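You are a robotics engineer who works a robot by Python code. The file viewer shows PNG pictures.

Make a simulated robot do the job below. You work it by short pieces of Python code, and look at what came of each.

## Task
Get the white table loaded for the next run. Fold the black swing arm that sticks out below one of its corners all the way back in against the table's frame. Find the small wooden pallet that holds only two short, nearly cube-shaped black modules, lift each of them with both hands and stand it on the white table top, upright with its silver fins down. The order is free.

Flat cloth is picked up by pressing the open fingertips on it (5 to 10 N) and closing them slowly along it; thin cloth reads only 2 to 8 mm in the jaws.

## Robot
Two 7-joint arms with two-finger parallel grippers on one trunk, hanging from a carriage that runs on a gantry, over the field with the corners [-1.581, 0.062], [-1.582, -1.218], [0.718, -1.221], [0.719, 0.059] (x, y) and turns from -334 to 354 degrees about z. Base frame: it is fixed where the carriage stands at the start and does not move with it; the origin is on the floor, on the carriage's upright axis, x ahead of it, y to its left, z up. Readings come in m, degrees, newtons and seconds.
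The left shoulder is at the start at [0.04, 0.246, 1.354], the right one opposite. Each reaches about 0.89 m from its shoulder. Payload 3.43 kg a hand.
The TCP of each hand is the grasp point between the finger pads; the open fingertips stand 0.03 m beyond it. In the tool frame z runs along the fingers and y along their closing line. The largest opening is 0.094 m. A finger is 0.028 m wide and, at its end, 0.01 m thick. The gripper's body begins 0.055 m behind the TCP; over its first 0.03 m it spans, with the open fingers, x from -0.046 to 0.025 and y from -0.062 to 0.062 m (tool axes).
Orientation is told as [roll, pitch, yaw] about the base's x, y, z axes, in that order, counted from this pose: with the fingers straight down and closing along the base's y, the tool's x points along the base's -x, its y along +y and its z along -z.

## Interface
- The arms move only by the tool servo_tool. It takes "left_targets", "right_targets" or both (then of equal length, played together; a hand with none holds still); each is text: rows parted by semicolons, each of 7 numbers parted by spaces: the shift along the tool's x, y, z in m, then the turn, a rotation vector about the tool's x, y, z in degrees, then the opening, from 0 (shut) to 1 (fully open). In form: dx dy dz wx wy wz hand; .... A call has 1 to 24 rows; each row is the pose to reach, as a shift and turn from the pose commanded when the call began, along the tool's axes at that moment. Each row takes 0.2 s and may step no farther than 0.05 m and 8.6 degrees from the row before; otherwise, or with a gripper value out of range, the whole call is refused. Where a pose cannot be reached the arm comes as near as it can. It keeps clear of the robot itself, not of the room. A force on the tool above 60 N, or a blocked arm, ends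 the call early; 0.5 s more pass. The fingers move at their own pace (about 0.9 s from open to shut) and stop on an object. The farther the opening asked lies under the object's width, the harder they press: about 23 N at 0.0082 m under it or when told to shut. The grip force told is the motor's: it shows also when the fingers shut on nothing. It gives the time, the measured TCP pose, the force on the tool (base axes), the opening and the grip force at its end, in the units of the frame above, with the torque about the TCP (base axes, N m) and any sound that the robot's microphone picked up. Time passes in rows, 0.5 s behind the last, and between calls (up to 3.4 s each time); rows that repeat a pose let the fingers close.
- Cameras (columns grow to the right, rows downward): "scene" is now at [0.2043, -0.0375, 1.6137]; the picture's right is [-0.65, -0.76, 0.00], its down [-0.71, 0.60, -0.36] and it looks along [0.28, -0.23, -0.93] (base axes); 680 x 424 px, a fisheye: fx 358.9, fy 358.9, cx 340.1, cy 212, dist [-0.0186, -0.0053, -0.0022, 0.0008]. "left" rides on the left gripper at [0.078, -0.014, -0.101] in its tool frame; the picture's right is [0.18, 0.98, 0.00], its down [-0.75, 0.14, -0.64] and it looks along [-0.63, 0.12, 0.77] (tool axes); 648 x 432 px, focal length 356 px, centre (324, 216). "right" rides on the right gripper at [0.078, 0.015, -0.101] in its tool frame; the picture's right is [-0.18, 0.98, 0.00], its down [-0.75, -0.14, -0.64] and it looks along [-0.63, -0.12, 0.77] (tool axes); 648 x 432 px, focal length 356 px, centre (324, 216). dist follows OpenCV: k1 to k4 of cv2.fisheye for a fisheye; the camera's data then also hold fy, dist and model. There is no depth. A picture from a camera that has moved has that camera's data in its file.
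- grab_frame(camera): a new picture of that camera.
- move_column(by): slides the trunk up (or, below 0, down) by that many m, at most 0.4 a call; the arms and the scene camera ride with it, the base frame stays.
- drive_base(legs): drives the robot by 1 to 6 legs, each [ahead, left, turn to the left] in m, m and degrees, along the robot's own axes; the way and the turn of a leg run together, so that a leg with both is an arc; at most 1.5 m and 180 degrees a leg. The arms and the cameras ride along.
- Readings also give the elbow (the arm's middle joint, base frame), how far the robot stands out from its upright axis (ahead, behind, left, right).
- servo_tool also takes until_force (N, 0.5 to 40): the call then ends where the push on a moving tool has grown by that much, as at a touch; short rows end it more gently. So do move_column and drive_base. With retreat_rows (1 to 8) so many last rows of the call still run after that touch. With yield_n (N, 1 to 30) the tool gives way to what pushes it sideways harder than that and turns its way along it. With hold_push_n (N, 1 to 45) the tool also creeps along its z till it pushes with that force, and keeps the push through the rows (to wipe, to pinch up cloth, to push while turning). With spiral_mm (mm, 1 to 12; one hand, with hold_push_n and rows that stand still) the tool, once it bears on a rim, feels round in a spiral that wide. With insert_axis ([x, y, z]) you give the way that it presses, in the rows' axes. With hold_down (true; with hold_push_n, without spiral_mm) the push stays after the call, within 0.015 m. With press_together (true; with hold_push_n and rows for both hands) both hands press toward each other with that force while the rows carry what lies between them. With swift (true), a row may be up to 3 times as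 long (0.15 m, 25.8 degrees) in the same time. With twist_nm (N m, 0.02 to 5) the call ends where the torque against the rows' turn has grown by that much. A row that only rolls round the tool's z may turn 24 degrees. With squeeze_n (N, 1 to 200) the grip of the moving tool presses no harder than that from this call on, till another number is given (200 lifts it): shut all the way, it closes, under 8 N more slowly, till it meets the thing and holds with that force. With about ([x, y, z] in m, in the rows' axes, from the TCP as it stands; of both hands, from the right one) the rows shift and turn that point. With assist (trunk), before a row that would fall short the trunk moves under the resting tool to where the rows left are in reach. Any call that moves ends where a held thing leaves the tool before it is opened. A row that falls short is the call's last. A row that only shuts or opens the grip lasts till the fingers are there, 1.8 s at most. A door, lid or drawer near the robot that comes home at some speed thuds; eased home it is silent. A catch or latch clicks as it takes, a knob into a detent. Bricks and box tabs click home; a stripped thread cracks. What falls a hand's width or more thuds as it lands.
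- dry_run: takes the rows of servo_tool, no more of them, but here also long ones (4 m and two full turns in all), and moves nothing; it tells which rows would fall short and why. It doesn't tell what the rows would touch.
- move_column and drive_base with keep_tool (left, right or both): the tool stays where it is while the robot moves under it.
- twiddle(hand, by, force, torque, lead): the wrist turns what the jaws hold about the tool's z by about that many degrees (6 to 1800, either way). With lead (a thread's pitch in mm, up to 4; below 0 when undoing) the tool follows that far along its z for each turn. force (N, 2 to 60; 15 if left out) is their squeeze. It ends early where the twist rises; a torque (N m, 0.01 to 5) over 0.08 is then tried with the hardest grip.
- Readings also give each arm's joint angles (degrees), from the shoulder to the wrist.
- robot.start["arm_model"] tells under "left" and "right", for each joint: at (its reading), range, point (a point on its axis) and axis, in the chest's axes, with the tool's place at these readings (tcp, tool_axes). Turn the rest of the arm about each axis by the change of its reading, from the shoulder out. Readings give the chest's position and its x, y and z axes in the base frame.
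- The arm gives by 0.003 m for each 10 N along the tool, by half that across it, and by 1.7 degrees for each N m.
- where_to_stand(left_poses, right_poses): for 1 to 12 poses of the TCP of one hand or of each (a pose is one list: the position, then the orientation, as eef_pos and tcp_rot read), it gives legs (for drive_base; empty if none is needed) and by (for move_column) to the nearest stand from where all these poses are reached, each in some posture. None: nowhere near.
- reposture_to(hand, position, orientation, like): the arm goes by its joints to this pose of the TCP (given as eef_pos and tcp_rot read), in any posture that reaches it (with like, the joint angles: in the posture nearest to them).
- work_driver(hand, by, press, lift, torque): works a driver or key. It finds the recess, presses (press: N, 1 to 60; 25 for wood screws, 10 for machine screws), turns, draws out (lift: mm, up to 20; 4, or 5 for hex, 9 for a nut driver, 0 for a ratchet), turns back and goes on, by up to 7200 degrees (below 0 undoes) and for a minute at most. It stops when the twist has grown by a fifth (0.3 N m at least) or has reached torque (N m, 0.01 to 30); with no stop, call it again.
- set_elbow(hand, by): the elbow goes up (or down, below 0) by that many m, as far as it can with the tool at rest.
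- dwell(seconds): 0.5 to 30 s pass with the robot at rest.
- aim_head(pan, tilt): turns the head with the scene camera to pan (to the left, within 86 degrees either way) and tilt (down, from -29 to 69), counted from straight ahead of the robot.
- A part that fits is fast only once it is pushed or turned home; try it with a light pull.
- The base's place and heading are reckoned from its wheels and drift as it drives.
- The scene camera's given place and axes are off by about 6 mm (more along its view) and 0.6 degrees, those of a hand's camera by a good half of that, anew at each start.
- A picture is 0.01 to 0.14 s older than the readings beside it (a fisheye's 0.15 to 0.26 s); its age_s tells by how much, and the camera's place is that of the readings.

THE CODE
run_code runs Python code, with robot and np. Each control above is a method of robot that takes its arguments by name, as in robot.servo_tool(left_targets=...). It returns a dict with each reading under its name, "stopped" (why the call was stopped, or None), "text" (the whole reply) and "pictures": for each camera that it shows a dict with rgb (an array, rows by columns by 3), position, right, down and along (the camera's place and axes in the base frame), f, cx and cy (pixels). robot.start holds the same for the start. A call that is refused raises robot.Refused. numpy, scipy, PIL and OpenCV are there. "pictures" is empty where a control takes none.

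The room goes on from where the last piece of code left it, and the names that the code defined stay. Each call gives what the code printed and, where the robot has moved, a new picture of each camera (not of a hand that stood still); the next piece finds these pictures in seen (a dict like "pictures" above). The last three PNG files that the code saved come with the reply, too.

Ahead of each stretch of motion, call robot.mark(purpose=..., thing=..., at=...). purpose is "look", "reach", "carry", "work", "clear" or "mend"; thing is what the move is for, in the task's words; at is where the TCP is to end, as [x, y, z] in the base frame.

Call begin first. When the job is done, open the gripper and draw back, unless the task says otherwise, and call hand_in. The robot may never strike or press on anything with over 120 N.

Request:
begin()

```text
The code runs in /workdir/runs/start0.
clock: 0.0
left_eef_pos: [0.387, -0.0583, 0.9137]
left_tcp_rot: [-0.1, 0.0, 0.0]
left_force: [-0.5, 0.5, 0.0]
left_moment: [-0.02, 0.0, -0.03]
left_finger_gap: 0.0939
left_grip_force: 0.1
left_joint angles: [9.6, -8.9, -39.8, 93.5, -1.9, -106.5, 42.5]
left_elbow: [0.1202, 0.1754, 1.0317]
right_eef_pos: [0.3137, -0.34, 0.8762]
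right_tcp_rot: [0.1, 0.0, 0.0]
right_force: [-1.7, -0.2, 0.3]
right_moment: [-0.02, -0.04, 0.01]
right_finger_gap: 0.0941
right_grip_force: 0.0
right_joint angles: [10.9, 58.9, -34.0, 113.0, -83.6, -36.1, 123.3]
right_elbow: [0.1, -0.5279, 1.1727]
trunk travel left (down, up): [-0.507, 0.274]
robot x, y, heading: [0.0024, 0.003, 0.2]
stands out: [0.442, 0.094, 0.312, 0.611]
chest position: [0.0001, -0.0003, 1.3537]
chest axes: [[1.0, 0.0, 0.0], [0.0, 1.0, 0.0], [0.0, 0.0, 1.0]]
head pan, tilt: [-40.2, 68.8]
at 0 s; pictures: scene, right, left
```

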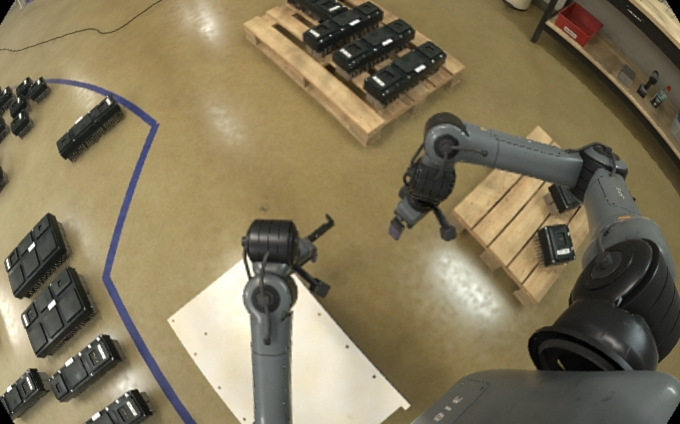

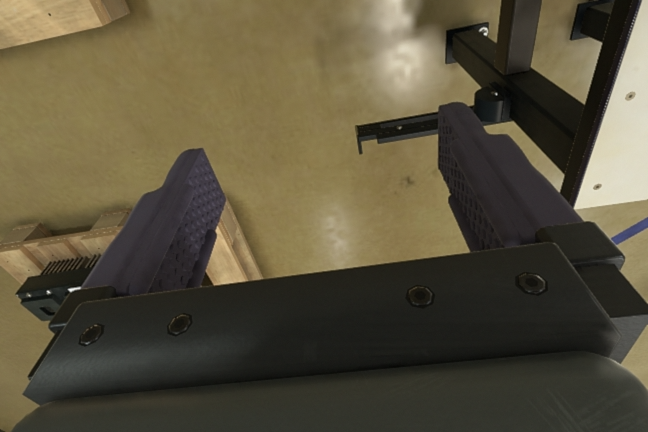

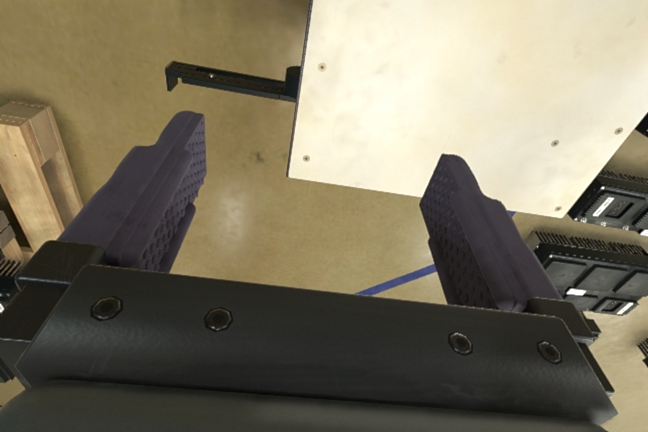

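```python
import numpy as np, cv2, json
from PIL import Image
S=robot.start
print(S.keys())
for k,v in S.items():
    if k not in('pictures',): print(k, v)
for c,p in S['pictures'].items():
    print(c,{k:v for k,v in p.items() if k!='rgb'})
def save(p,name,scale=2,crop=None):
    im=p['rgb'] if isinstance(p,dict) else p
    if crop: 
        x0,y0,x1,y1=crop; im=im[y0:y1,x0:x1]
    im=cv2.resize(np.ascontiguousarray(im),None,fx=scale,fy=scale,interpolation=cv2.INTER_CUBIC)
    Image.fromarray(im).save(name)
for c,p in S['pictures'].items(): save(p,c+'0.png')
```

```text
dict_keys(['stopped', 'text', 'clock', 'left_eef_pos', 'left_tcp_rot', 'left_force', 'left_moment', 'left_finger_gap', 'left_grip_force', 'left_joint angles', 'left_elbow', 'right_eef_pos', 'right_tcp_rot', 'right_force', 'right_moment', 'right_finger_gap', 'right_grip_force', 'right_joint angles', 'right_elbow', 'trunk travel left (down, up)', 'robot x, y, heading', 'stands out', 'chest position', 'chest axes', 'head pan, tilt', 'pictures', 'arm_model'])
stopped None
text clock: 0.0
left_eef_pos: [0.387, -0.0583, 0.9137]
left_tcp_rot: [-0.1, 0.0, 0.0]
left_force: [-0.5, 0.5, 0.0]
left_moment: [-0.02, 0.0, -0.03]
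left_finger_gap: 0.0939
left_grip_force: 0.1
left_joint angles: [9.6, -8.9, -39.8, 93.5, -1.9, -106.5, 42.5]
left_elbow: [0.1202, 0.1754, 1.0317]
right_eef_pos: [0.3137, -0.34, 0.8762]
right_tcp_rot: [0.1, 0.0, 0.0]
right_force: [-1.7, -0.2, 0.3]
right_moment: [-0.02, -0.04, 0.01]
right_finger_gap: 0.0941
right_grip_force: 0.0
right_joint angles: [10.9, 58.9, -34.0, 113.0, -83.6, -36.1, 123.3]
right_elbow: [0.1, -0.5279, 1.1727]
trunk travel left (down, up): [-0.507, 0.274]
robot x, y, heading: [0.0024, 0.003, 0.2]
stands out: [0.442, 0.094, 0.312, 0.611]
chest position: [0.0001, -0.0003, 1.3537]
chest axes: [[1.0, 0.0, 0.0], [0.0, 1.0, 0.0], [0.0, 0.0, 1.0]]
head pan, tilt: [-40.2, 68.8]
clock 0.0
left_eef_pos [0.387, -0.0583, 0.9137]
left_tcp_rot [-0.1, 0.0, 0.0]
left_force [-0.5, 0.5, 0.0]
left_moment [-0.02, 0.0, -0.03]
left_finger_gap 0.0939
left_grip_force 0.1
left_joint angles [9.6, -8.9, -39.8, 93.5, -1.9, -106.5, 42.5]
left_elbow [0.1202, 0.1754, 1.0317]
right_eef_pos [0.3137, -0.34, 0.8762]
right_tcp_rot [0.1, 0.0, 0.0]
right_force [-1.7, -0.2, 0.3]
right_moment [-0.02, -0.04, 0.01]
right_finger_gap 0.0941
right_grip_force 0.0
right_joint angles [10.9, 58.9, -34.0, 113.0, -83.6, -36.1, 123.3]
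right_elbow [0.1, -0.5279, 1.1727]
trunk travel left (down, up) [-0.507, 0.274]
robot x, y, heading [0.0024, 0.003, 0.2]
stands out [0.442, 0.094, 0.312, 0.611]
chest position [0.0001, -0.0003, 1.3537]
chest axes [[1.0, 0.0, 0.0], [0.0, 1.0, 0.0], [0.0, 0.0, 1.0]]
head pan, tilt [-40.2, 68.8]
arm_model {'left': {'at': [9.64, -8.86, -39.8, 93.46, -1.93, -106.52, 42.45], 'range': [[-66.0, 170.0], [-23.0, 147.0], [-147.0, 147.0], [2.0, 144.0], [-84.0, 84.0], [-115.0, 115.0], [-172.0, 172.0]], 'point': [[0.04, 0.1732, 0.0], [0.04, 0.2462, 0.0], [0.0568, 0.2305, -0.099], [0.1192, 0.1742, -0.3229], [0.3323, -0.0079, -0.2725], [0.3875, -0.0585, -0.2502], [0.3875, -0.0585, -0.3052]], 'axis': [[0.0, -1.0, 0.0], [0.9859, 0.0, 0.1674], [-0.1654, 0.1541, 0.9741], [-0.6509, -0.7591, 0.0095], [-0.2099, 0.192, 0.9587], [-0.6751, -0.7377, 0.0], [0.0, 0.0, 1.0]], 'slides': [False, False, False, False, False, False, False], 'tcp': [0.3876, -0.0585, -0.4402], 'tool_axes': [[-1.0, 0.0002, 0.0], [0.0002, 1.0, 0.0], [0.0, 0.0, -1.0]]}, 'right': {'at': [10.91, 58.93, -34.02, 113.0, -83.57, -36.09, 123.3], 'range': [[-66.0, 170.0], [-23.0, 147.0], [-147.0, 147.0], [2.0, 144.0], [-84.0, 84.0], [-115.0, 115.0], [-172.0, 172.0]], 'point': [[0.04, -0.1732, 0.0], [0.04, -0.2462, 0.0], [0.0499, -0.3332, -0.0515], [0.1014, -0.5274, -0.1815], [0.3401, -0.3785, -0.2256], [0.3148, -0.3401, -0.2888], [0.3148, -0.3401, -0.3438]], 'axis': [[0.0, -1.0, 0.0], [-0.9819, 0.0, -0.1892], [0.0976, -0.8566, -0.5067], [0.4151, -0.4277, 0.803], [0.4433, -0.6757, -0.589], [0.836, 0.5487, -0.0003], [-0.0003, -0.0003, -1.0]], 'slides': [False, False, False, False, False, False, False], 'tcp': [0.3148, -0.3401, -0.4788], 'tool_axes': [[-1.0, 0.0004, 0.0002], [0.0004, 1.0, -0.0003], [-0.0003, -0.0003, -1.0]]}}
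scene {'position': array([ 0.2043, -0.0375,  1.6137]), 'right': array([-0.6456, -0.7636,  0.    ]), 'down': array([-0.7117,  0.6018, -0.3624]), 'along': array([ 0.2767, -0.234 , -0.932 ]), 'f': 358.9, 'cx': 340.1, 'cy': 212.0, 'fy': 358.9, 'dist': array([-0.0186, -0.0053, -0.0022,  0.0008]), 'model': 'fisheye', 'age_s': 0.251}
right {'position': array([ 0.2362, -0.3237,  0.977 ]), 'right': array([0.1844, 0.9828, 0.0018]), 'down': array([ 0.7531, -0.1425,  0.6423]), 'along': array([ 0.6315, -0.117 , -0.7665]), 'f': 355.7, 'cx': 324.0, 'cy': 216.0, 'age_s': 0.038}
left {'position': array([ 0.3106, -0.0729,  1.0152]), 'right': array([-1.835e-01,  9.830e-01,  6.000e-04]), 'down': array([0.7533, 0.1402, 0.6425]), 'along': array([ 0.6316,  0.1184, -0.7663]), 'f': 355.7, 'cx': 324.0, 'cy': 216.0, 'age_s': 0.046}
at 0 s; pictures: scene0.png, right0.png, left0.png
```

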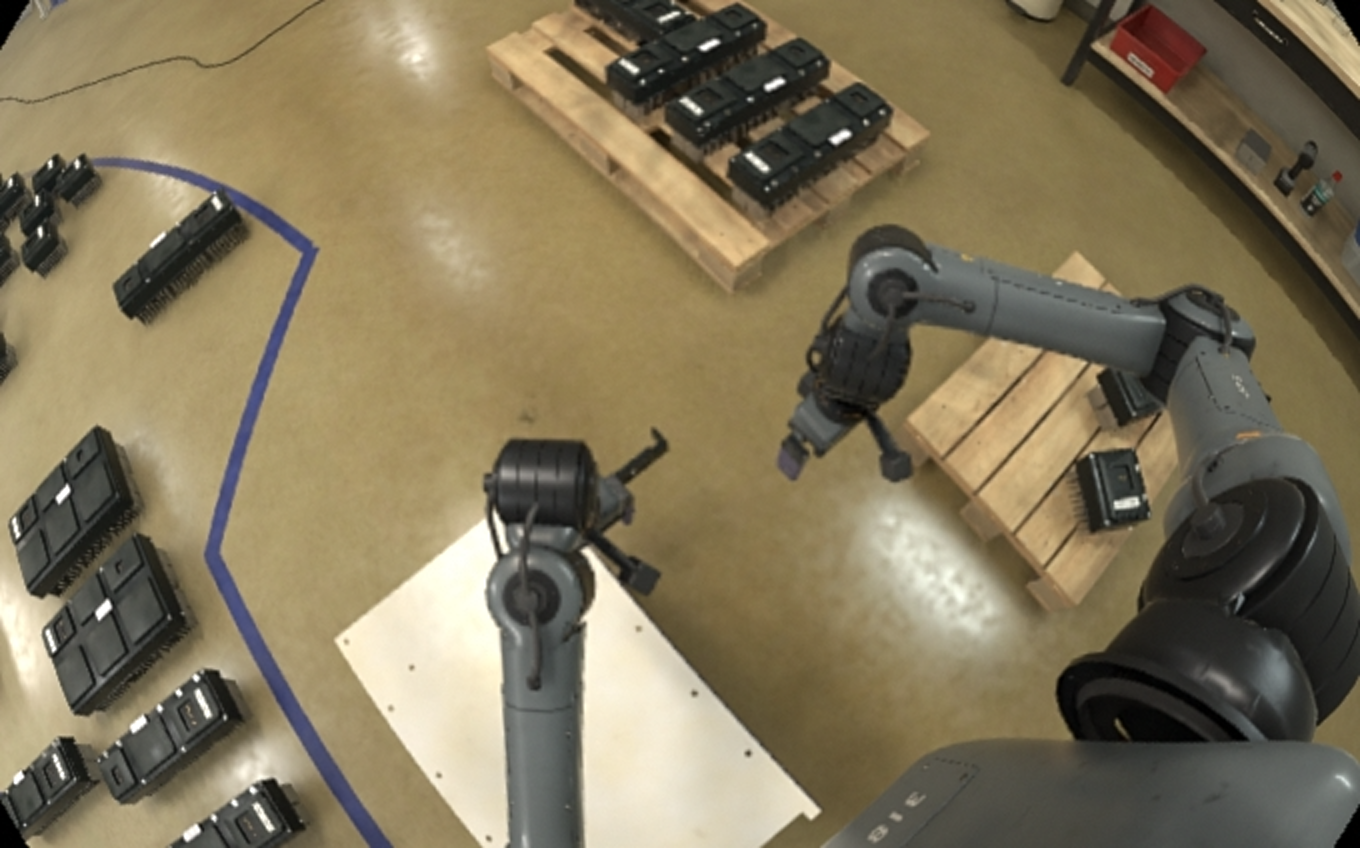

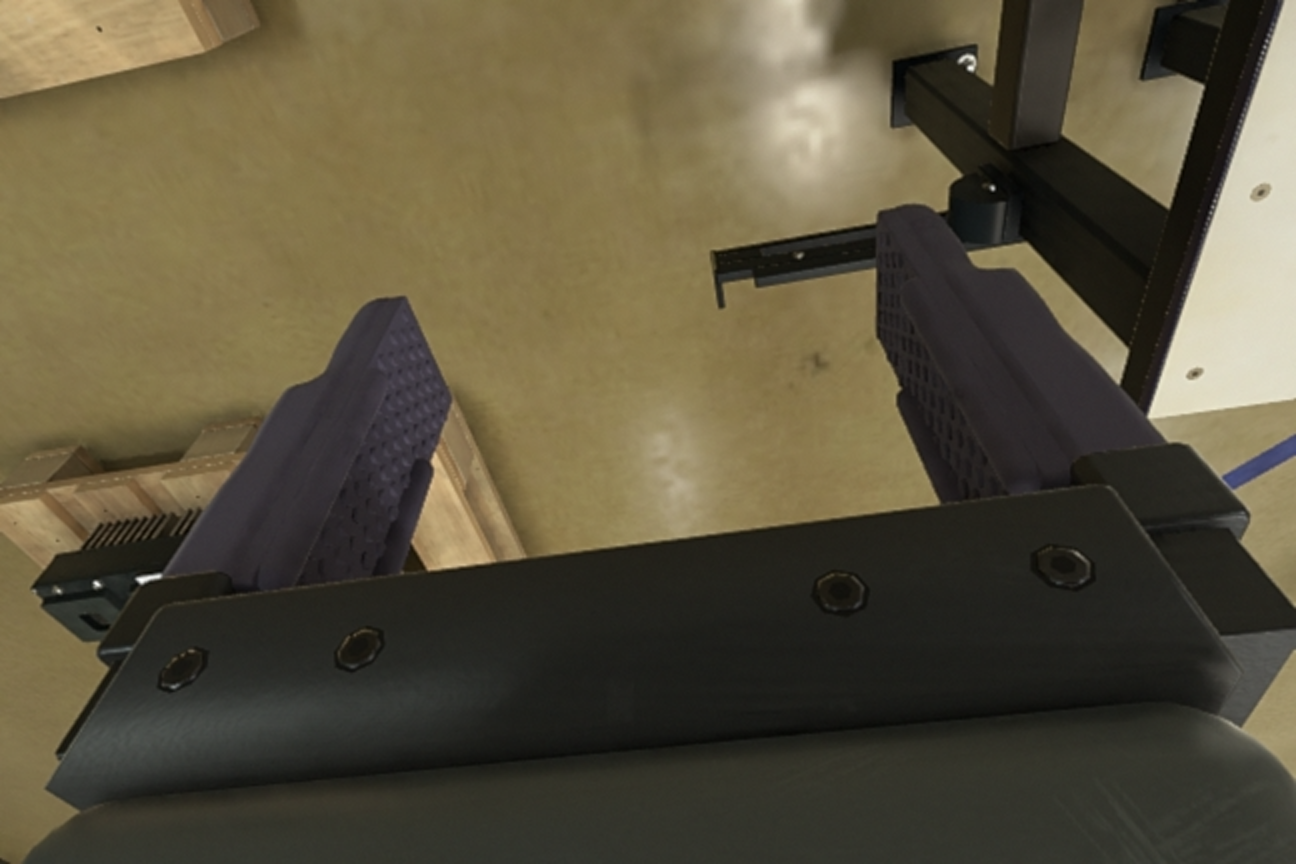

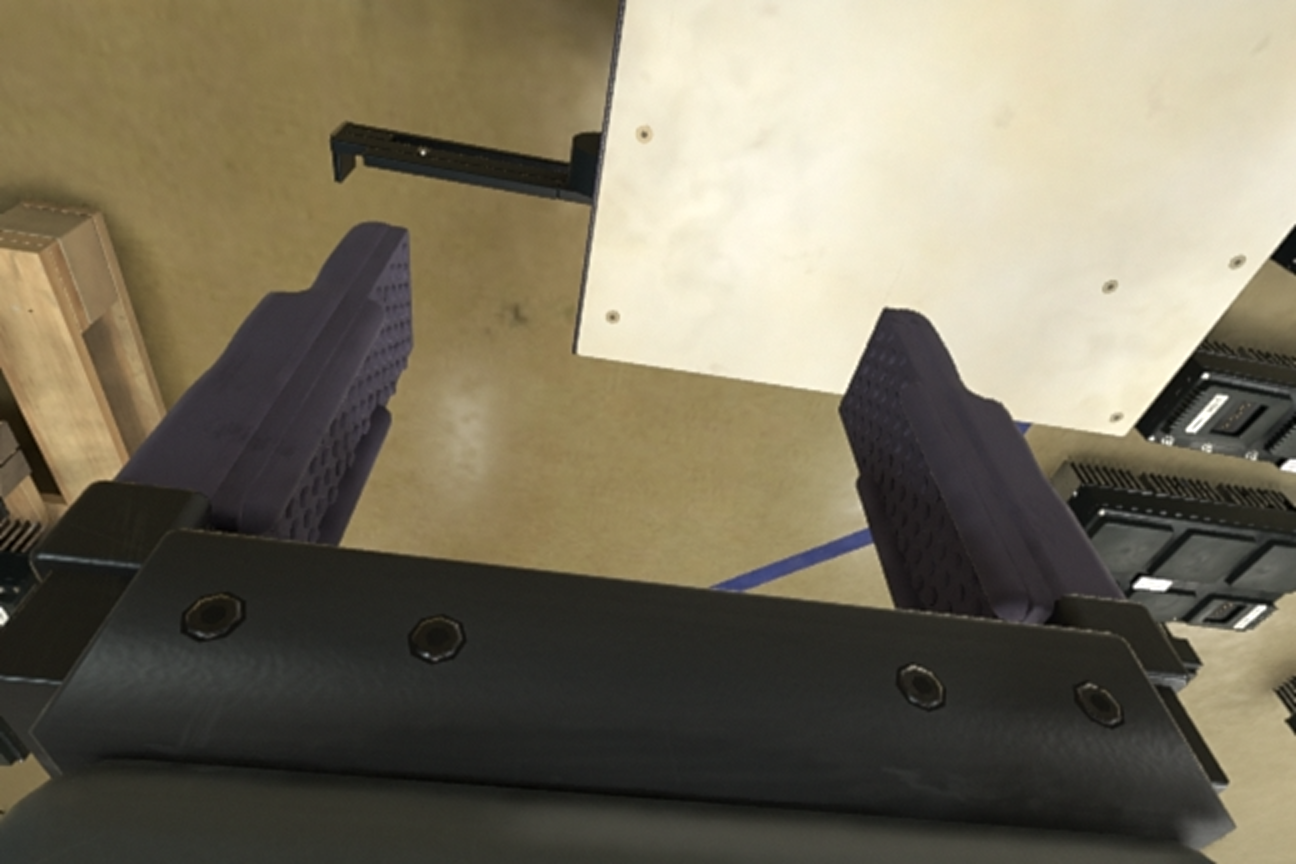

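```python
def ray(p,u,v):
    if p.get('model')=='fisheye':
        K=np.array([[p['f'],0,p['cx']],[0,p['fy'],p['cy']],[0,0,1.]])
        xd=(u-p['cx'])/p['f']; yd=(v-p['cy'])/p['fy']; rd=np.hypot(xd,yd); th=rd; k=p['dist']
        for i in range(30):
            th=rd/(1+k[0]*th**2+k[1]*th**4+k[2]*th**6+k[3]*th**8)
        d=np.array([xd/max(rd,1e-9)*np.sin(th),yd/max(rd,1e-9)*np.sin(th),np.cos(th)])
    else:
        d=np.array([(u-p['cx'])/p['f'],(v-p['cy'])/p['f'],1.])
    w=d[0]*np.array(p['right'])+d[1]*np.array(p['down'])+d[2]*np.array(p['along'])
    return np.array(p['position'],float), w/np.linalg.norm(w)
def proj(p,X):
    q=np.array(X,float)-p['position']; x,y,z=q@p['right'],q@p['down'],q@p['along']
    if p.get('model')=='fisheye':
        r=np.hypot(x,y); th=np.arctan2(r,z); k=p['dist']
        rd=th*(1+k[0]*th**2+k[1]*th**4+k[2]*th**6+k[3]*th**8)
        return np.array([p['cx']+p['f']*rd*x/r,p['cy']+p['fy']*rd*y/r])
    return np.array([p['cx']+p['f']*x/z,p['cy']+p['f']*y/z])
def onz(p,u,v,z):
    o,d=ray(p,u,v); return o+d*(z-o[2])/d[2]
def tri(*obs):
    A=np.zeros((3,3));b=np.zeros(3);R=[]
    for p,u,v in obs:
        o,d=ray(p,u,v);M=np.eye(3)-np.outer(d,d);A+=M;b+=M@o;R.append((o,M))
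    X=np.linalg.solve(A,b)
    return X.round(4),[round(float(np.linalg.norm(M@(X-o))),4) for o,M in R]
np.set_printoptions(precision=4,suppress=True)
P0=S['pictures'];sc,L,R=P0['scene'],P0['left'],P0['right']
h=lambda u,v,s=2,x0=0,y0=0:((u+.5)/s-.5+x0,(v+.5)/s-.5+y0)
print('corner FR',tri((L,*h(575,354)),(R,*h(1148,418))))
print('corner FL',tri((L,*h(1126,436)),(sc,*h(334,639))))
print('screw1',tri((L,*h(612,317)),(R,*h(1194,373))))
print('screw2',tri((L,*h(644,133)),(R,*h(1261,192))))
print('screwFL',tri((L,*h(1116,417)),(sc,*h(347,641))))
print('arm screw',tri((L,*h(423,152)),(R,*h(799,255))))
save(L,'a.png',6,(150,40,320,130)); save(R,'b.png',4,(340,0,648,220)); save(sc,'c.png',8,(280,190,360,270))
```

```text
corner FR (array([ 0.5648, -0.0717,  0.6367]), [0.002, 0.002])
corner FL (array([0.5702, 0.3249, 0.626 ]), [0.0017, 0.0017])
screw1 (array([ 0.5351, -0.0526,  0.6349]), [0.0019, 0.0019])
screw2 (array([ 0.4247, -0.0529,  0.6347]), [0.0017, 0.0017])
screwFL (array([0.5558, 0.3083, 0.6252]), [0.0022, 0.0022])
arm screw (array([ 0.5695, -0.237 ,  0.3397]), [0.0012, 0.0012])
at 0 s; pictures: a.png, b.png, c.png
```

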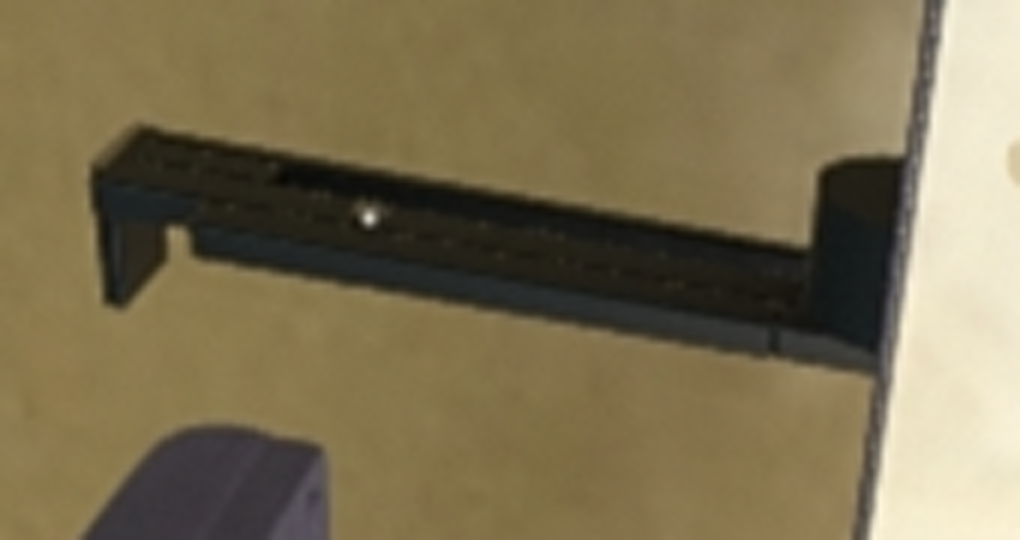

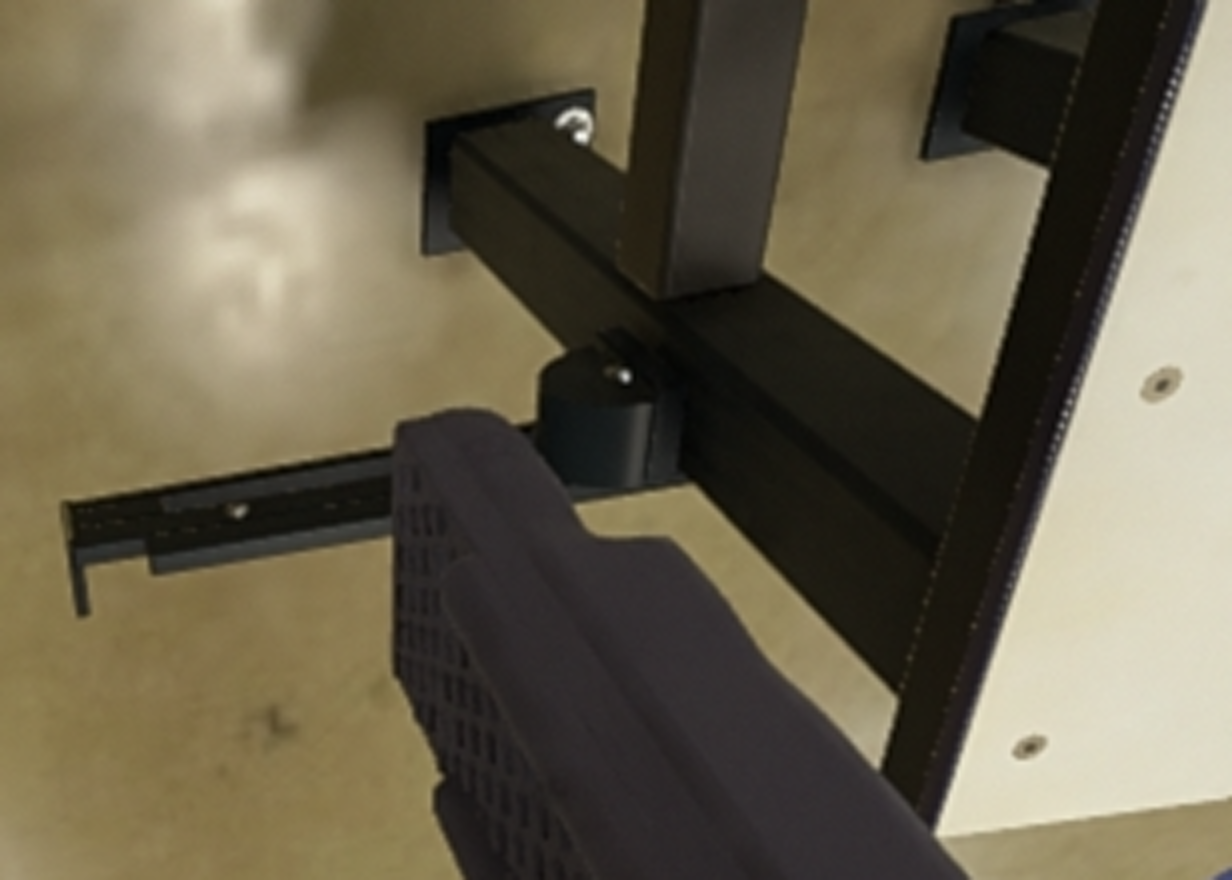

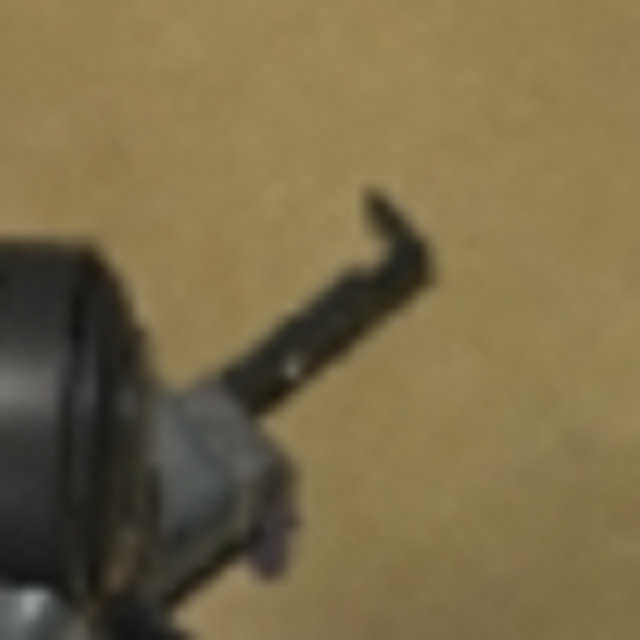

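```python
def avg(cam,n=6):
    ps=[robot.grab_frame(camera=cam)['pictures'][cam] for i in range(n)]
    p=dict(ps[-1]); p['rgb']=np.mean([q['rgb'].astype(np.float32) for q in ps],0); return p
def saveg(p,name,scale=2,crop=None,g=0.5,rot=False):
    im=np.asarray(p['rgb'],np.float32)
    if crop: 
        x0,y0,x1,y1=crop; im=im[y0:y1,x0:x1]
    im=cv2.resize(np.ascontiguousarray(im),None,fx=scale,fy=scale,interpolation=cv2.INTER_CUBIC)
    im=(np.clip(im/255,0,1)**g*255).astype(np.uint8)
    if rot: im=im[::-1,::-1]
    Image.fromarray(np.ascontiguousarray(im)).save(name)
L=avg('left');R=avg('right');sc=avg('scene')
saveg(L,'a.png',7,(150,40,320,130)); saveg(R,'b.png',6,(340,10,560,180)); saveg(R,'c.png',14,(455,65,535,135),g=0.45)
```

```text
at 0 s; pictures: a.png, b.png, c.png
```

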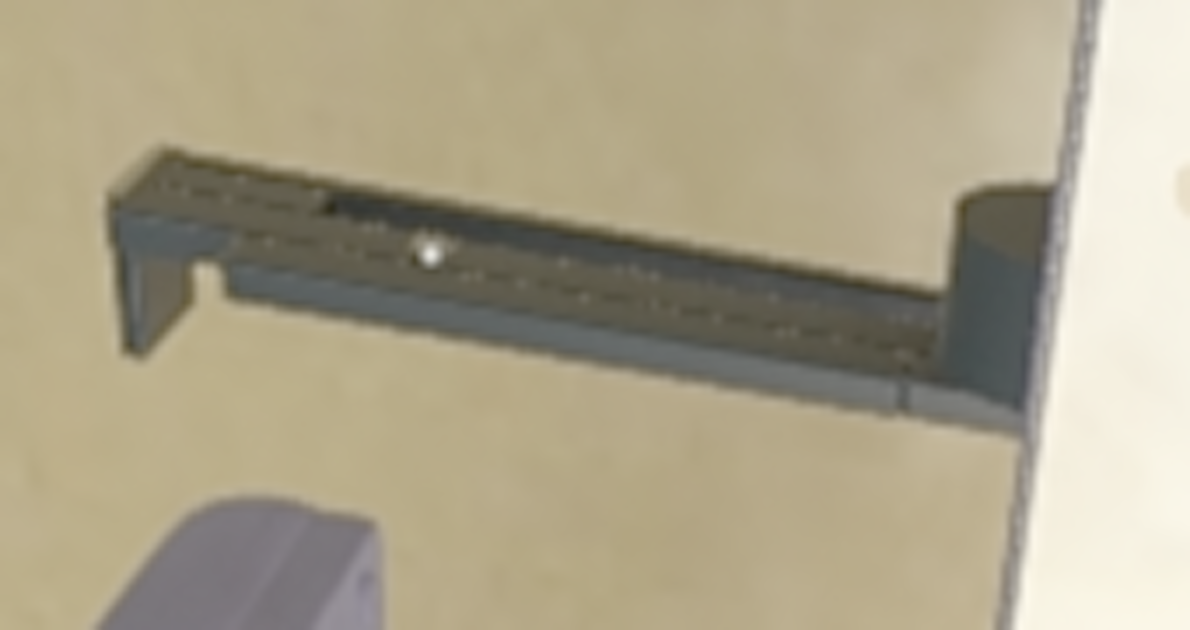

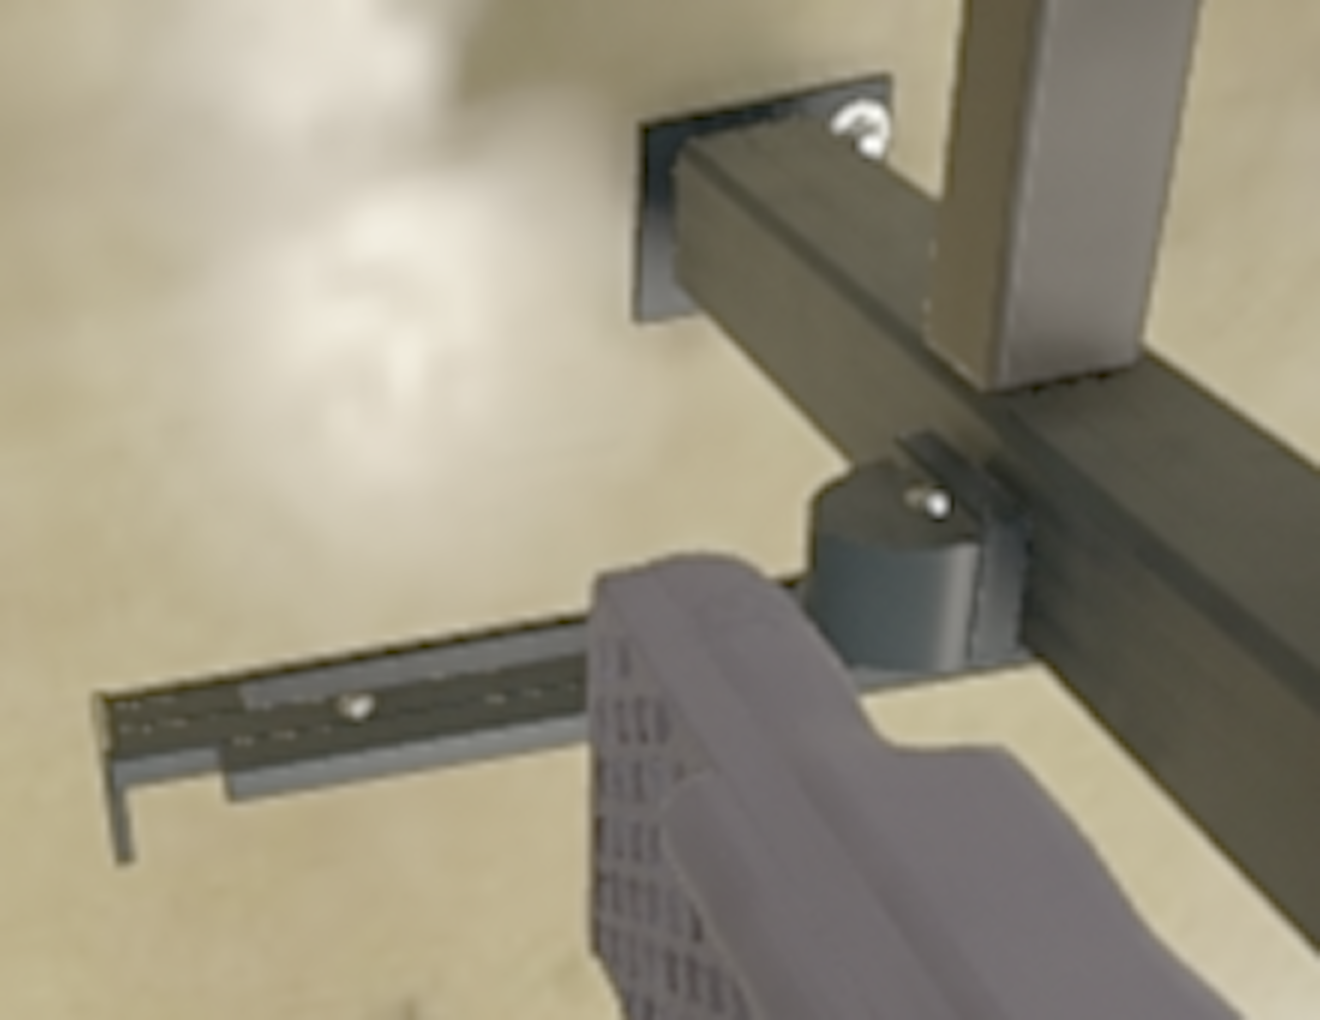

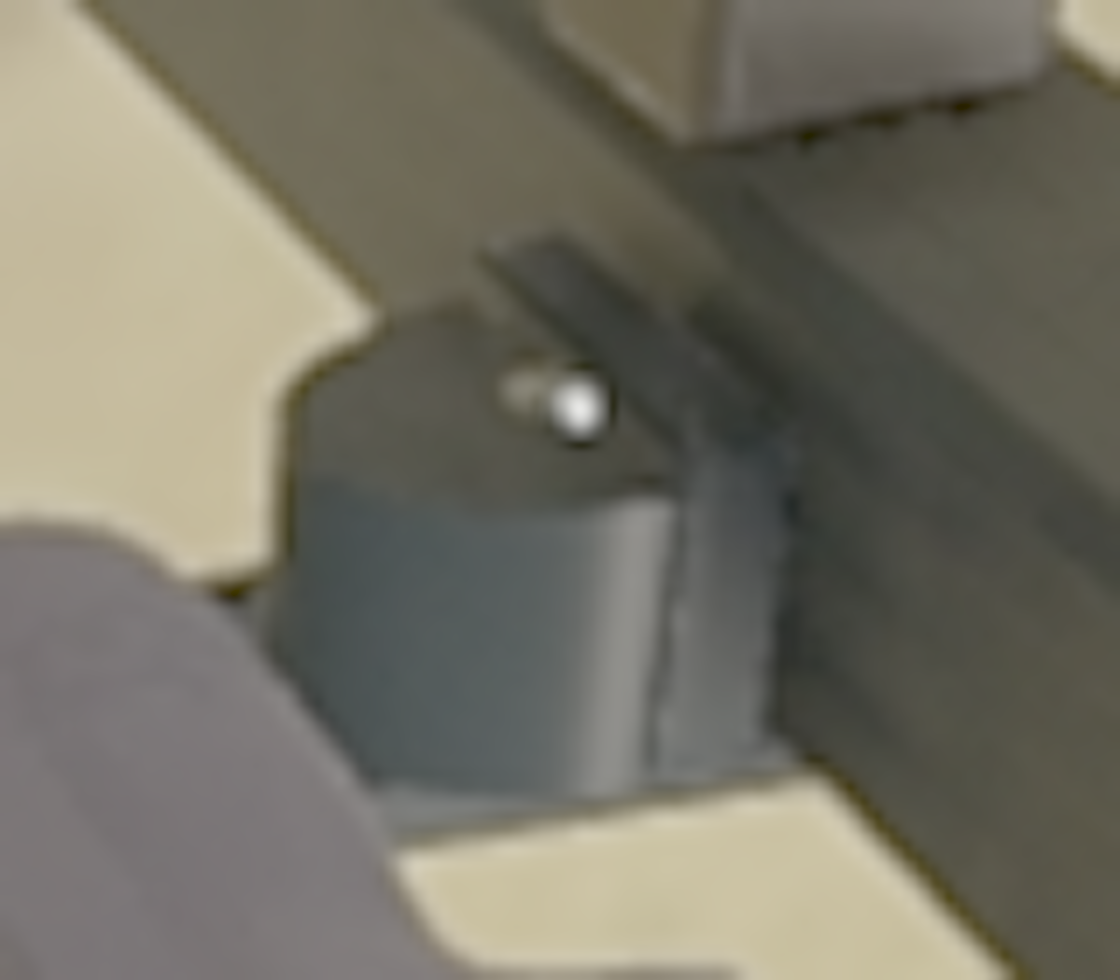

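```python
hl=lambda u,v:(L,*h(u,v,7,150,40)); hr=lambda u,v:(R,*h(u,v,6,340,10)); hs=lambda u,v:(sc,*h(u,v,8,280,190))
print('tab tip',tri(hl(133,354),hr(123,861)),tri(hl(133,354),hr(123,861),hs(372,190)))
print('end top',tri(hl(112,205),hr(108,762)))
print('end bot',tri(hl(165,150),hr(102,692)))
print('chan top',tri(hl(226,294),hr(229,800)))
print('chan lower',tri(hl(325,195),hr(242,685)))
print('screw',tri(hl(430,251),hr(357,706)),tri(hl(430,251),hr(357,706),hs(292,368)))
for n,uv in dict(f1=(642,125),f2=(890,73),f3=(636,322),l1=(683,150),l2=(675,275),l3=(820,118)).items():
    print(n,onz(*hr(*uv),0.005))
def onx(p,u,v,x):
    o,d=ray(p,u,v); return o+d*(x-o[0])/d[0]
def ony(p,u,v,y):
    o,d=ray(p,u,v); return o+d*(y-o[1])/d[1]
for x in (0.50,0.51,0.52,0.53):
    print(x,'cap centre',onx(*hr(900,505),x),onx(*hr(815,510),x),onx(*hl(958,215),x))
for n,uv in dict(c1=(1077,252),c2=(906,420),c3=(1073,603),m1a=(1089,452),m1b=(1135,448),m1c=(1150,518),m1d=(1105,527),m2=(1110,372)).items():
    print(n,[onz(sc,*h(*uv),z) for z in (0.14,0.3)])
for n,uv in dict(t1=(821,812),t2=(810,820),t3=(334,639),t4=(480,847)).items():
    print(n,onz(sc,*h(*uv),0.63))
saveg(sc,'c.png',6,(440,110,620,320),g=0.7)
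```

```text
tab tip (array([ 0.613 , -0.3183,  0.3377]), [0.0011, 0.0011]) (array([ 0.6142, -0.3171,  0.3353]), [0.0024, 0.0012, 0.003])
end top (array([ 0.5718, -0.3185,  0.3428]), [0.0004, 0.0004])
end bot (array([ 0.5687, -0.3173,  0.3015]), [0.0018, 0.0018])
chan top (array([ 0.5795, -0.2827,  0.3674]), [0.0008, 0.0008])
chan lower (array([ 0.5683, -0.2712,  0.3144]), [0.0016, 0.0016])
screw (array([ 0.5689, -0.2374,  0.3403]), [0.001, 0.001]) (array([ 0.5709, -0.2347,  0.3348]), [0.0043, 0.0016, 0.0058])
f1 [ 0.5029 -0.0623  0.005 ]
f2 [0.5019 0.0365 0.005 ]
f3 [ 0.5825 -0.0623  0.005 ]
l1 [ 0.5158 -0.0452  0.005 ]
l2 [ 0.5657 -0.0464  0.005 ]
l3 [0.5138 0.0098 0.005 ]
0.5 cap centre [ 0.5    -0.0996  0.4095] [ 0.5    -0.1198  0.4033] [ 0.5    -0.0966  0.4457]
0.51 cap centre [ 0.51   -0.0911  0.388 ] [ 0.51   -0.1121  0.3816] [ 0.51   -0.0979  0.4156]
0.52 cap centre [ 0.52   -0.0826  0.3664] [ 0.52   -0.1044  0.3598] [ 0.52   -0.0991  0.3855]
0.53 cap centre [ 0.53   -0.0741  0.3449] [ 0.53   -0.0967  0.3381] [ 0.53   -0.1004  0.3555]
c1 [array([ 0.3159, -1.6089,  0.14  ]), array([ 0.3038, -1.4383,  0.3   ])]
c2 [array([ 0.3174, -0.8084,  0.14  ]), array([ 0.3051, -0.7247,  0.3   ])]
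c3 [array([-0.2702, -0.8091,  0.14  ]), array([-0.2187, -0.7253,  0.3   ])]
m1a [array([-0.0612, -1.1267,  0.14  ]), array([-0.0324, -1.0085,  0.3   ])]
m1b [array([-0.1539, -1.2493,  0.14  ]), array([-0.115 , -1.1177,  0.3   ])]
m1c [array([-0.3013, -1.1369,  0.14  ]), array([-0.2464, -1.0175,  0.3   ])]
m1d [array([-0.2149, -1.0131,  0.14  ]), array([-0.1694, -0.9072,  0.3   ])]
m2 [array([ 0.0269, -1.3639,  0.14  ]), array([ 0.0462, -1.2199,  0.3   ])]
t1 [-0.0542 -0.0668  0.63  ]
t2 [-0.0525 -0.0484  0.63  ]
t3 [0.5671 0.324  0.63  ]
t4 [0.1994 0.3269 0.63  ]
at 0 s; pictures: c.png
```

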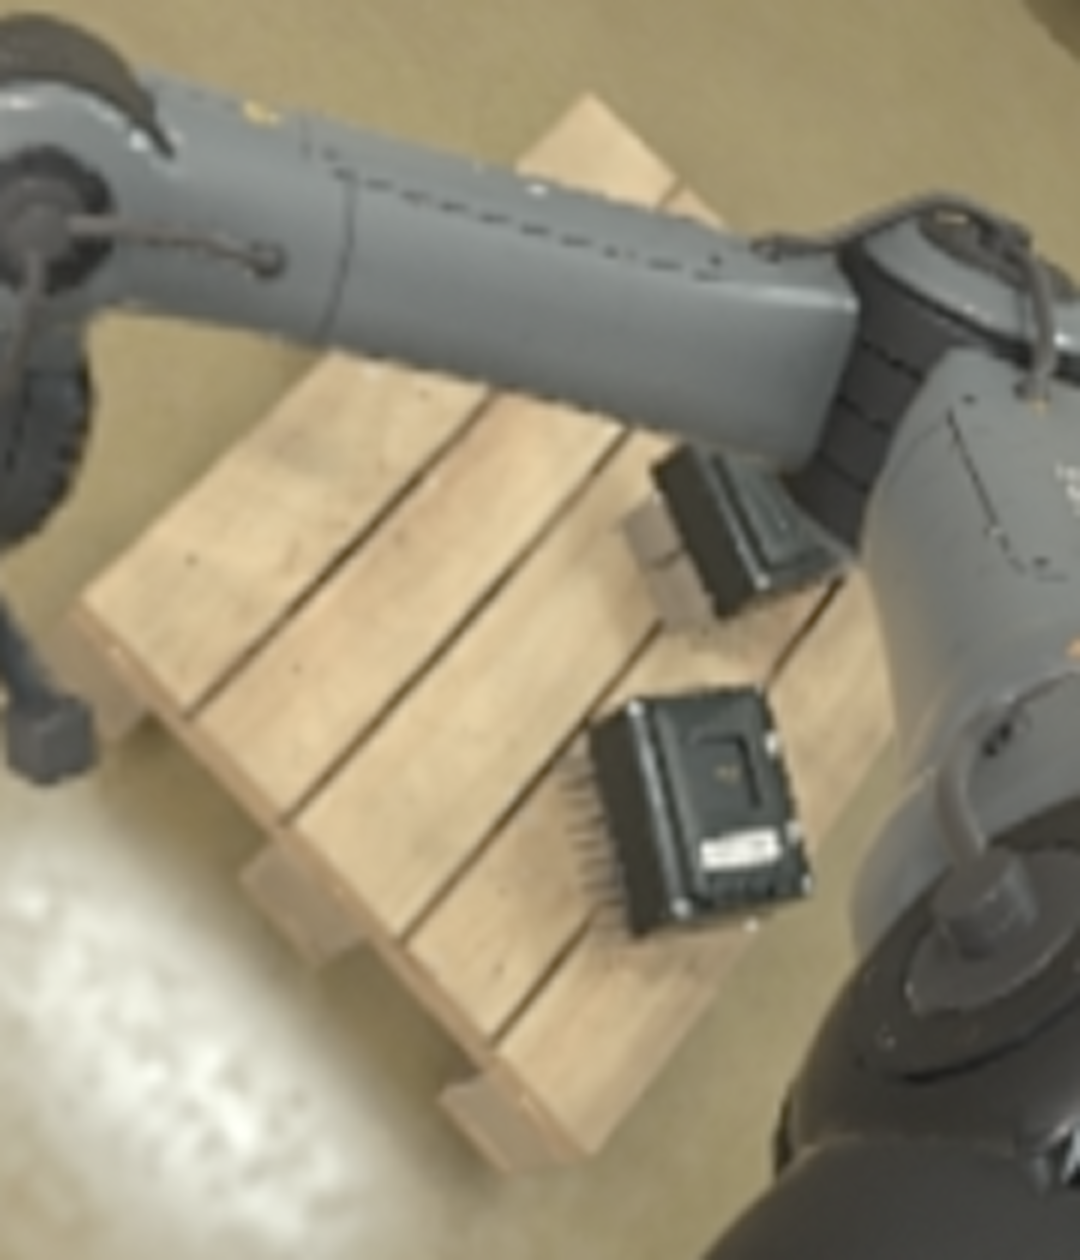

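```python
from scipy.spatial.transform import Rotation as Ro, Slerp
from scipy.optimize import least_squares
sc0,L0,R0p=sc,L,R
hc=lambda u,v:(sc,*h(u,v,6,440,110))
for n,uv,z in [('m1 fin a',(592,950),.14),('m1 fin b',(552,765),.14),('m2 fin a',(620,520),.14),('m2 fin b',(680,645),.14)]:
    print(n,onz(*hc(*uv),z))
for n,uv in [('m1 blk a',(637,937)),('m1 blk b',(588,730)),('m1 top a',(680,920)),('m1 top b',(630,700)),('m1 top c',(765,687)),('m1 top d',(812,892)),('m2 blk a',(652,468)),('m2 blk b',(720,620)),('m2 top b',(760,592)),('m2 top c',(855,562))]:
    print(n,[onz(*hc(*uv),z) for z in (.2,.22,.26,.28,.3)])
AM=S['arm_model']; RT0=np.diag([-1.,1,-1])
def rpy2R(r): return Ro.from_euler('xyz',r,degrees=True).as_matrix()@RT0
def R2rpy(M): return Ro.from_matrix(M@RT0.T).as_euler('xyz',degrees=True)
def Rz(a): return Ro.from_euler('z',a,degrees=True).as_matrix()
def Rx(a): return Ro.from_euler('x',a,degrees=True).as_matrix()
def fk(hand,q):
    m=AM[hand]; Rm=np.eye(3); t=np.zeros(3); pts=[]
    for i in range(7):
        p=np.array(m['point'][i]); a=np.array(m['axis'][i]); a=a/np.linalg.norm(a)
        pts.append(Rm@p+t)
        Ri=Ro.from_rotvec(a*np.radians(q[i]-m['at'][i])).as_matrix()
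        t=t+Rm@(p-Ri@p); Rm=Rm@Ri
    return Rm@np.array(m['tcp'])+t, Rm@np.array(m['tool_axes']).T, np.array(pts)
def ik(hand,p,M,stand,q0,w=0.0003):
    x,y,hd,z=stand; C=Rz(hd); pc=C.T@(np.array(p)-[x,y,z]); Mc=C.T@M
    rg=np.array(AM[hand]['range']); q0=np.clip(q0,rg[:,0]+2.1,rg[:,1]-2.1)
    def f(q):
        a,b,_=fk(hand,q); return np.r_[(a-pc)*5,Ro.from_matrix(b@Mc.T).as_rotvec(),w*(q-q0)]
    r=least_squares(f,q0,bounds=(rg[:,0]+2,rg[:,1]-2)); a,b,pts=fk(hand,r.x)
    return r.x,np.linalg.norm(r.fun[:3])/5,np.degrees(np.linalg.norm(r.fun[3:6])),(C@pts.T).T+[x,y,z]
def axes(z,y):
    z=np.array(z,float);z/=np.linalg.norm(z);y=np.array(y,float);y-=z*(y@z);y/=np.linalg.norm(y);return np.c_[np.cross(y,z),y,z]
print(fk('right',np.zeros(7)))
def fork(t,s): 
    t=np.radians(t); return axes([0,np.cos(t),-np.sin(t)],s*np.array([0,np.sin(t),np.cos(t)]))
for stand in [(0.3,-0.72,90,0.92),(0.35,-0.65,90,0.9),(0.3,-0.6,60,0.9),(0.3,-0.55,45,0.9)]:
  for s in (1,-1):
    print(stand,s); q=np.array(S['right_joint angles'])
    q,e,ea,pts=ik('right',[0.574,-0.32,0.35],fork(25,s),stand,q); print('  start',q.round(0),round(e,4),round(ea,1),pts[3])
    for nm,p,t in [('up',[0.574,-0.12,0.6],15),('down',[0.574,-0.15,0.15],40)]:
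        q2,e,ea,pts=ik('right',p,fork(t,s),stand,q); print('  ',nm,q2.round(0),round(e,4),round(ea,1),pts[3])
```

```text
m1 fin a [-0.1719 -0.9347  0.14  ]
m1 fin b [-0.047 -1.023  0.14 ]
m2 fin a [ 0.0413 -1.2509  0.14  ]
m2 fin b [-0.0693 -1.2062  0.14  ]
m1 blk a [array([-0.1793, -0.9368,  0.2   ]), array([-0.1739, -0.924 ,  0.22  ]), array([-0.163 , -0.8986,  0.26  ]), array([-0.1576, -0.8859,  0.28  ]), array([-0.1522, -0.8731,  0.3   ])]
m1 blk b [array([-0.0415, -1.031 ,  0.2   ]), array([-0.038 , -1.0169,  0.22  ]), array([-0.0311, -0.9888,  0.26  ]), array([-0.0276, -0.9748,  0.28  ]), array([-0.0241, -0.9607,  0.3   ])]
m1 top a [array([-0.1996, -0.9775,  0.2   ]), array([-0.1939, -0.9642,  0.22  ]), array([-0.1824, -0.9376,  0.26  ]), array([-0.1767, -0.9243,  0.28  ]), array([-0.171, -0.911,  0.3  ])]
m1 top b [array([-0.0533, -1.0819,  0.2   ]), array([-0.0496, -1.0671,  0.22  ]), array([-0.0423, -1.0376,  0.26  ]), array([-0.0387, -1.0228,  0.28  ]), array([-0.035, -1.008,  0.3  ])]
m1 top c [array([-0.1396, -1.1976,  0.2   ]), array([-0.1348, -1.1812,  0.22  ]), array([-0.125 , -1.1484,  0.26  ]), array([-0.1202, -1.132 ,  0.28  ]), array([-0.1153, -1.1156,  0.3   ])]
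m1 top d [array([-0.2799, -1.0949,  0.2   ]), array([-0.273, -1.08 ,  0.22 ]), array([-0.2593, -1.05  ,  0.26  ]), array([-0.2525, -1.0351,  0.28  ]), array([-0.2456, -1.0201,  0.3   ])]
m2 blk a [array([ 0.0548, -1.2677,  0.2   ]), array([ 0.0569, -1.2503,  0.22  ]), array([ 0.0611, -1.2155,  0.26  ]), array([ 0.0632, -1.1981,  0.28  ]), array([ 0.0653, -1.1807,  0.3   ])]
m2 blk b [array([-0.0727, -1.2091,  0.2   ]), array([-0.0688, -1.1925,  0.22  ]), array([-0.061 , -1.1594,  0.26  ]), array([-0.057 , -1.1428,  0.28  ]), array([-0.0531, -1.1262,  0.3   ])]
m2 top b [array([-0.0865, -1.2638,  0.2   ]), array([-0.0824, -1.2465,  0.22  ]), array([-0.0742, -1.2118,  0.26  ]), array([-0.0701, -1.1944,  0.28  ]), array([-0.066 , -1.1771,  0.3   ])]
m2 top c [array([-0.1421, -1.3733,  0.2   ]), array([-0.1372, -1.3544,  0.22  ]), array([-0.1274, -1.3166,  0.26  ]), array([-0.1225, -1.2977,  0.28  ]), array([-0.1176, -1.2788,  0.3   ])]
(array([ 0.04  , -0.2462, -0.89  ]), array([[-1.    , -0.    , -0.0001],
       [-0.    ,  1.    , -0.0001],
       [-0.    , -0.0001, -1.    ]]), array([[ 0.04  , -0.1732,  0.    ],
       [ 0.04  , -0.2462,  0.    ],
       [ 0.04  , -0.2462, -0.1016],
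       [ 0.0713, -0.2462, -0.3388],
       [ 0.0401, -0.2463, -0.6219],
       [ 0.04  , -0.2462, -0.7   ],
       [ 0.04  , -0.2462, -0.755 ]]))
(0.3, -0.72, 90, 0.92) 1
  start [-27.  12.  -9.  93.   9.  -1. 102.] 0.0001 0.0 [ 0.6134 -0.8036  0.6102]
   up [ -2.  14.  -6. 108.   3. -31. 103.] 0.0 0.0 [ 0.6242 -0.6576  0.5895]
   down [26.  3. -6. 10.  0. 10. 97.] 0.0477 3.4 [ 0.5582 -0.5028  0.6298]
(0.3, -0.72, 90, 0.92) -1
  start [  55.   15. -145.   83.  -82. -105.  141.] 0.0226 9.5 [ 0.6193 -0.4237  0.7084]
   up [  93.   17. -145.  101.  -82.  -89.  134.] 0.0294 13.8 [ 0.6305 -0.3504  0.9119]
   down [  35.    6. -145.   10.   10.  -16.   53.] 0.0482 4.2 [ 0.5621 -0.5046  0.6288]
(0.35, -0.65, 90, 0.9) 1
  start [-39.   6. -10. 103.  11.   1.  94.] 0.0001 0.0 [ 0.6272 -0.7968  0.6173]
   up [-12.   5.  -8. 122.  10. -34.  90.] 0.0 0.0 [ 0.6224 -0.6516  0.5633]
   down [18. -2. -4. 17.  4. 15. 94.] 0.0011 0.1 [ 0.5846 -0.4778  0.5867]
(0.35, -0.65, 90, 0.9) -1
  start [  54.   17. -143.   94.  -82. -111.  136.] 0.0001 0.1 [ 0.6795 -0.36    0.6847]
   up [  98.   18. -145.  116.  -82.  -90.  133.] 0.006 3.0 [ 0.6853 -0.2824  0.9227]
   down [  32.    4. -145.   14.   15.  -26.   51.] 0.0019 0.3 [ 0.5991 -0.4544  0.5974]
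(0.3, -0.6, 60, 0.9) 1
  start [-23.  18. -25.  97.  -3.  -4.  95.] 0.0001 0.0 [ 0.5612 -0.8189  0.5869]
   up [  3.   5. -26. 108.  -6. -33.  98.] 0.0 0.0 [ 0.5671 -0.6554  0.563 ]
   down [ 26. -10. -35.  10.  -0.  10.  99.] 0.0365 2.6 [ 0.5515 -0.5057  0.6136]
(0.3, -0.6, 60, 0.9) -1
  start [  2.  38. -69.  96.  30.  -9. -59.] 0.0001 0.1 [ 0.7071 -0.7625  0.617 ]
   up [ 25.  29. -59. 108.  13. -34. -55.] 0.0 0.0 [ 0.7266 -0.6298  0.6263]
   down [ 26. -10. -40.  10.   1.  10. -76.] 0.0365 2.6 [ 0.551  -0.5057  0.6135]
(0.3, -0.55, 45, 0.9) 1
  start [-18.  19. -31.  95. -11.  -4.  93.] 0.0001 0.0 [ 0.5184 -0.8155  0.5819]
   up [  4.   1. -34. 106. -14. -33.  98.] 0.0 0.0 [ 0.5303 -0.6515  0.5638]
   down [ 25. -14. -54.  10.  -1.  10. 106.] 0.0425 2.9 [ 0.5341 -0.5107  0.6163]
(0.3, -0.55, 45, 0.9) -1
  start [  7.  37. -74.  95.  19.  -6. -62.] 0.0001 0.1 [ 0.6605 -0.7888  0.6134]
   up [ 28.  21. -65. 106.   5. -31. -56.] 0.0 0.0 [ 0.6863 -0.6466  0.618 ]
   down [ 25. -14. -58.  10.   0.  10. -70.] 0.0424 2.9 [ 0.5337 -0.5108  0.6162]
at 0 s; pictures: none, as the robot has not moved
```

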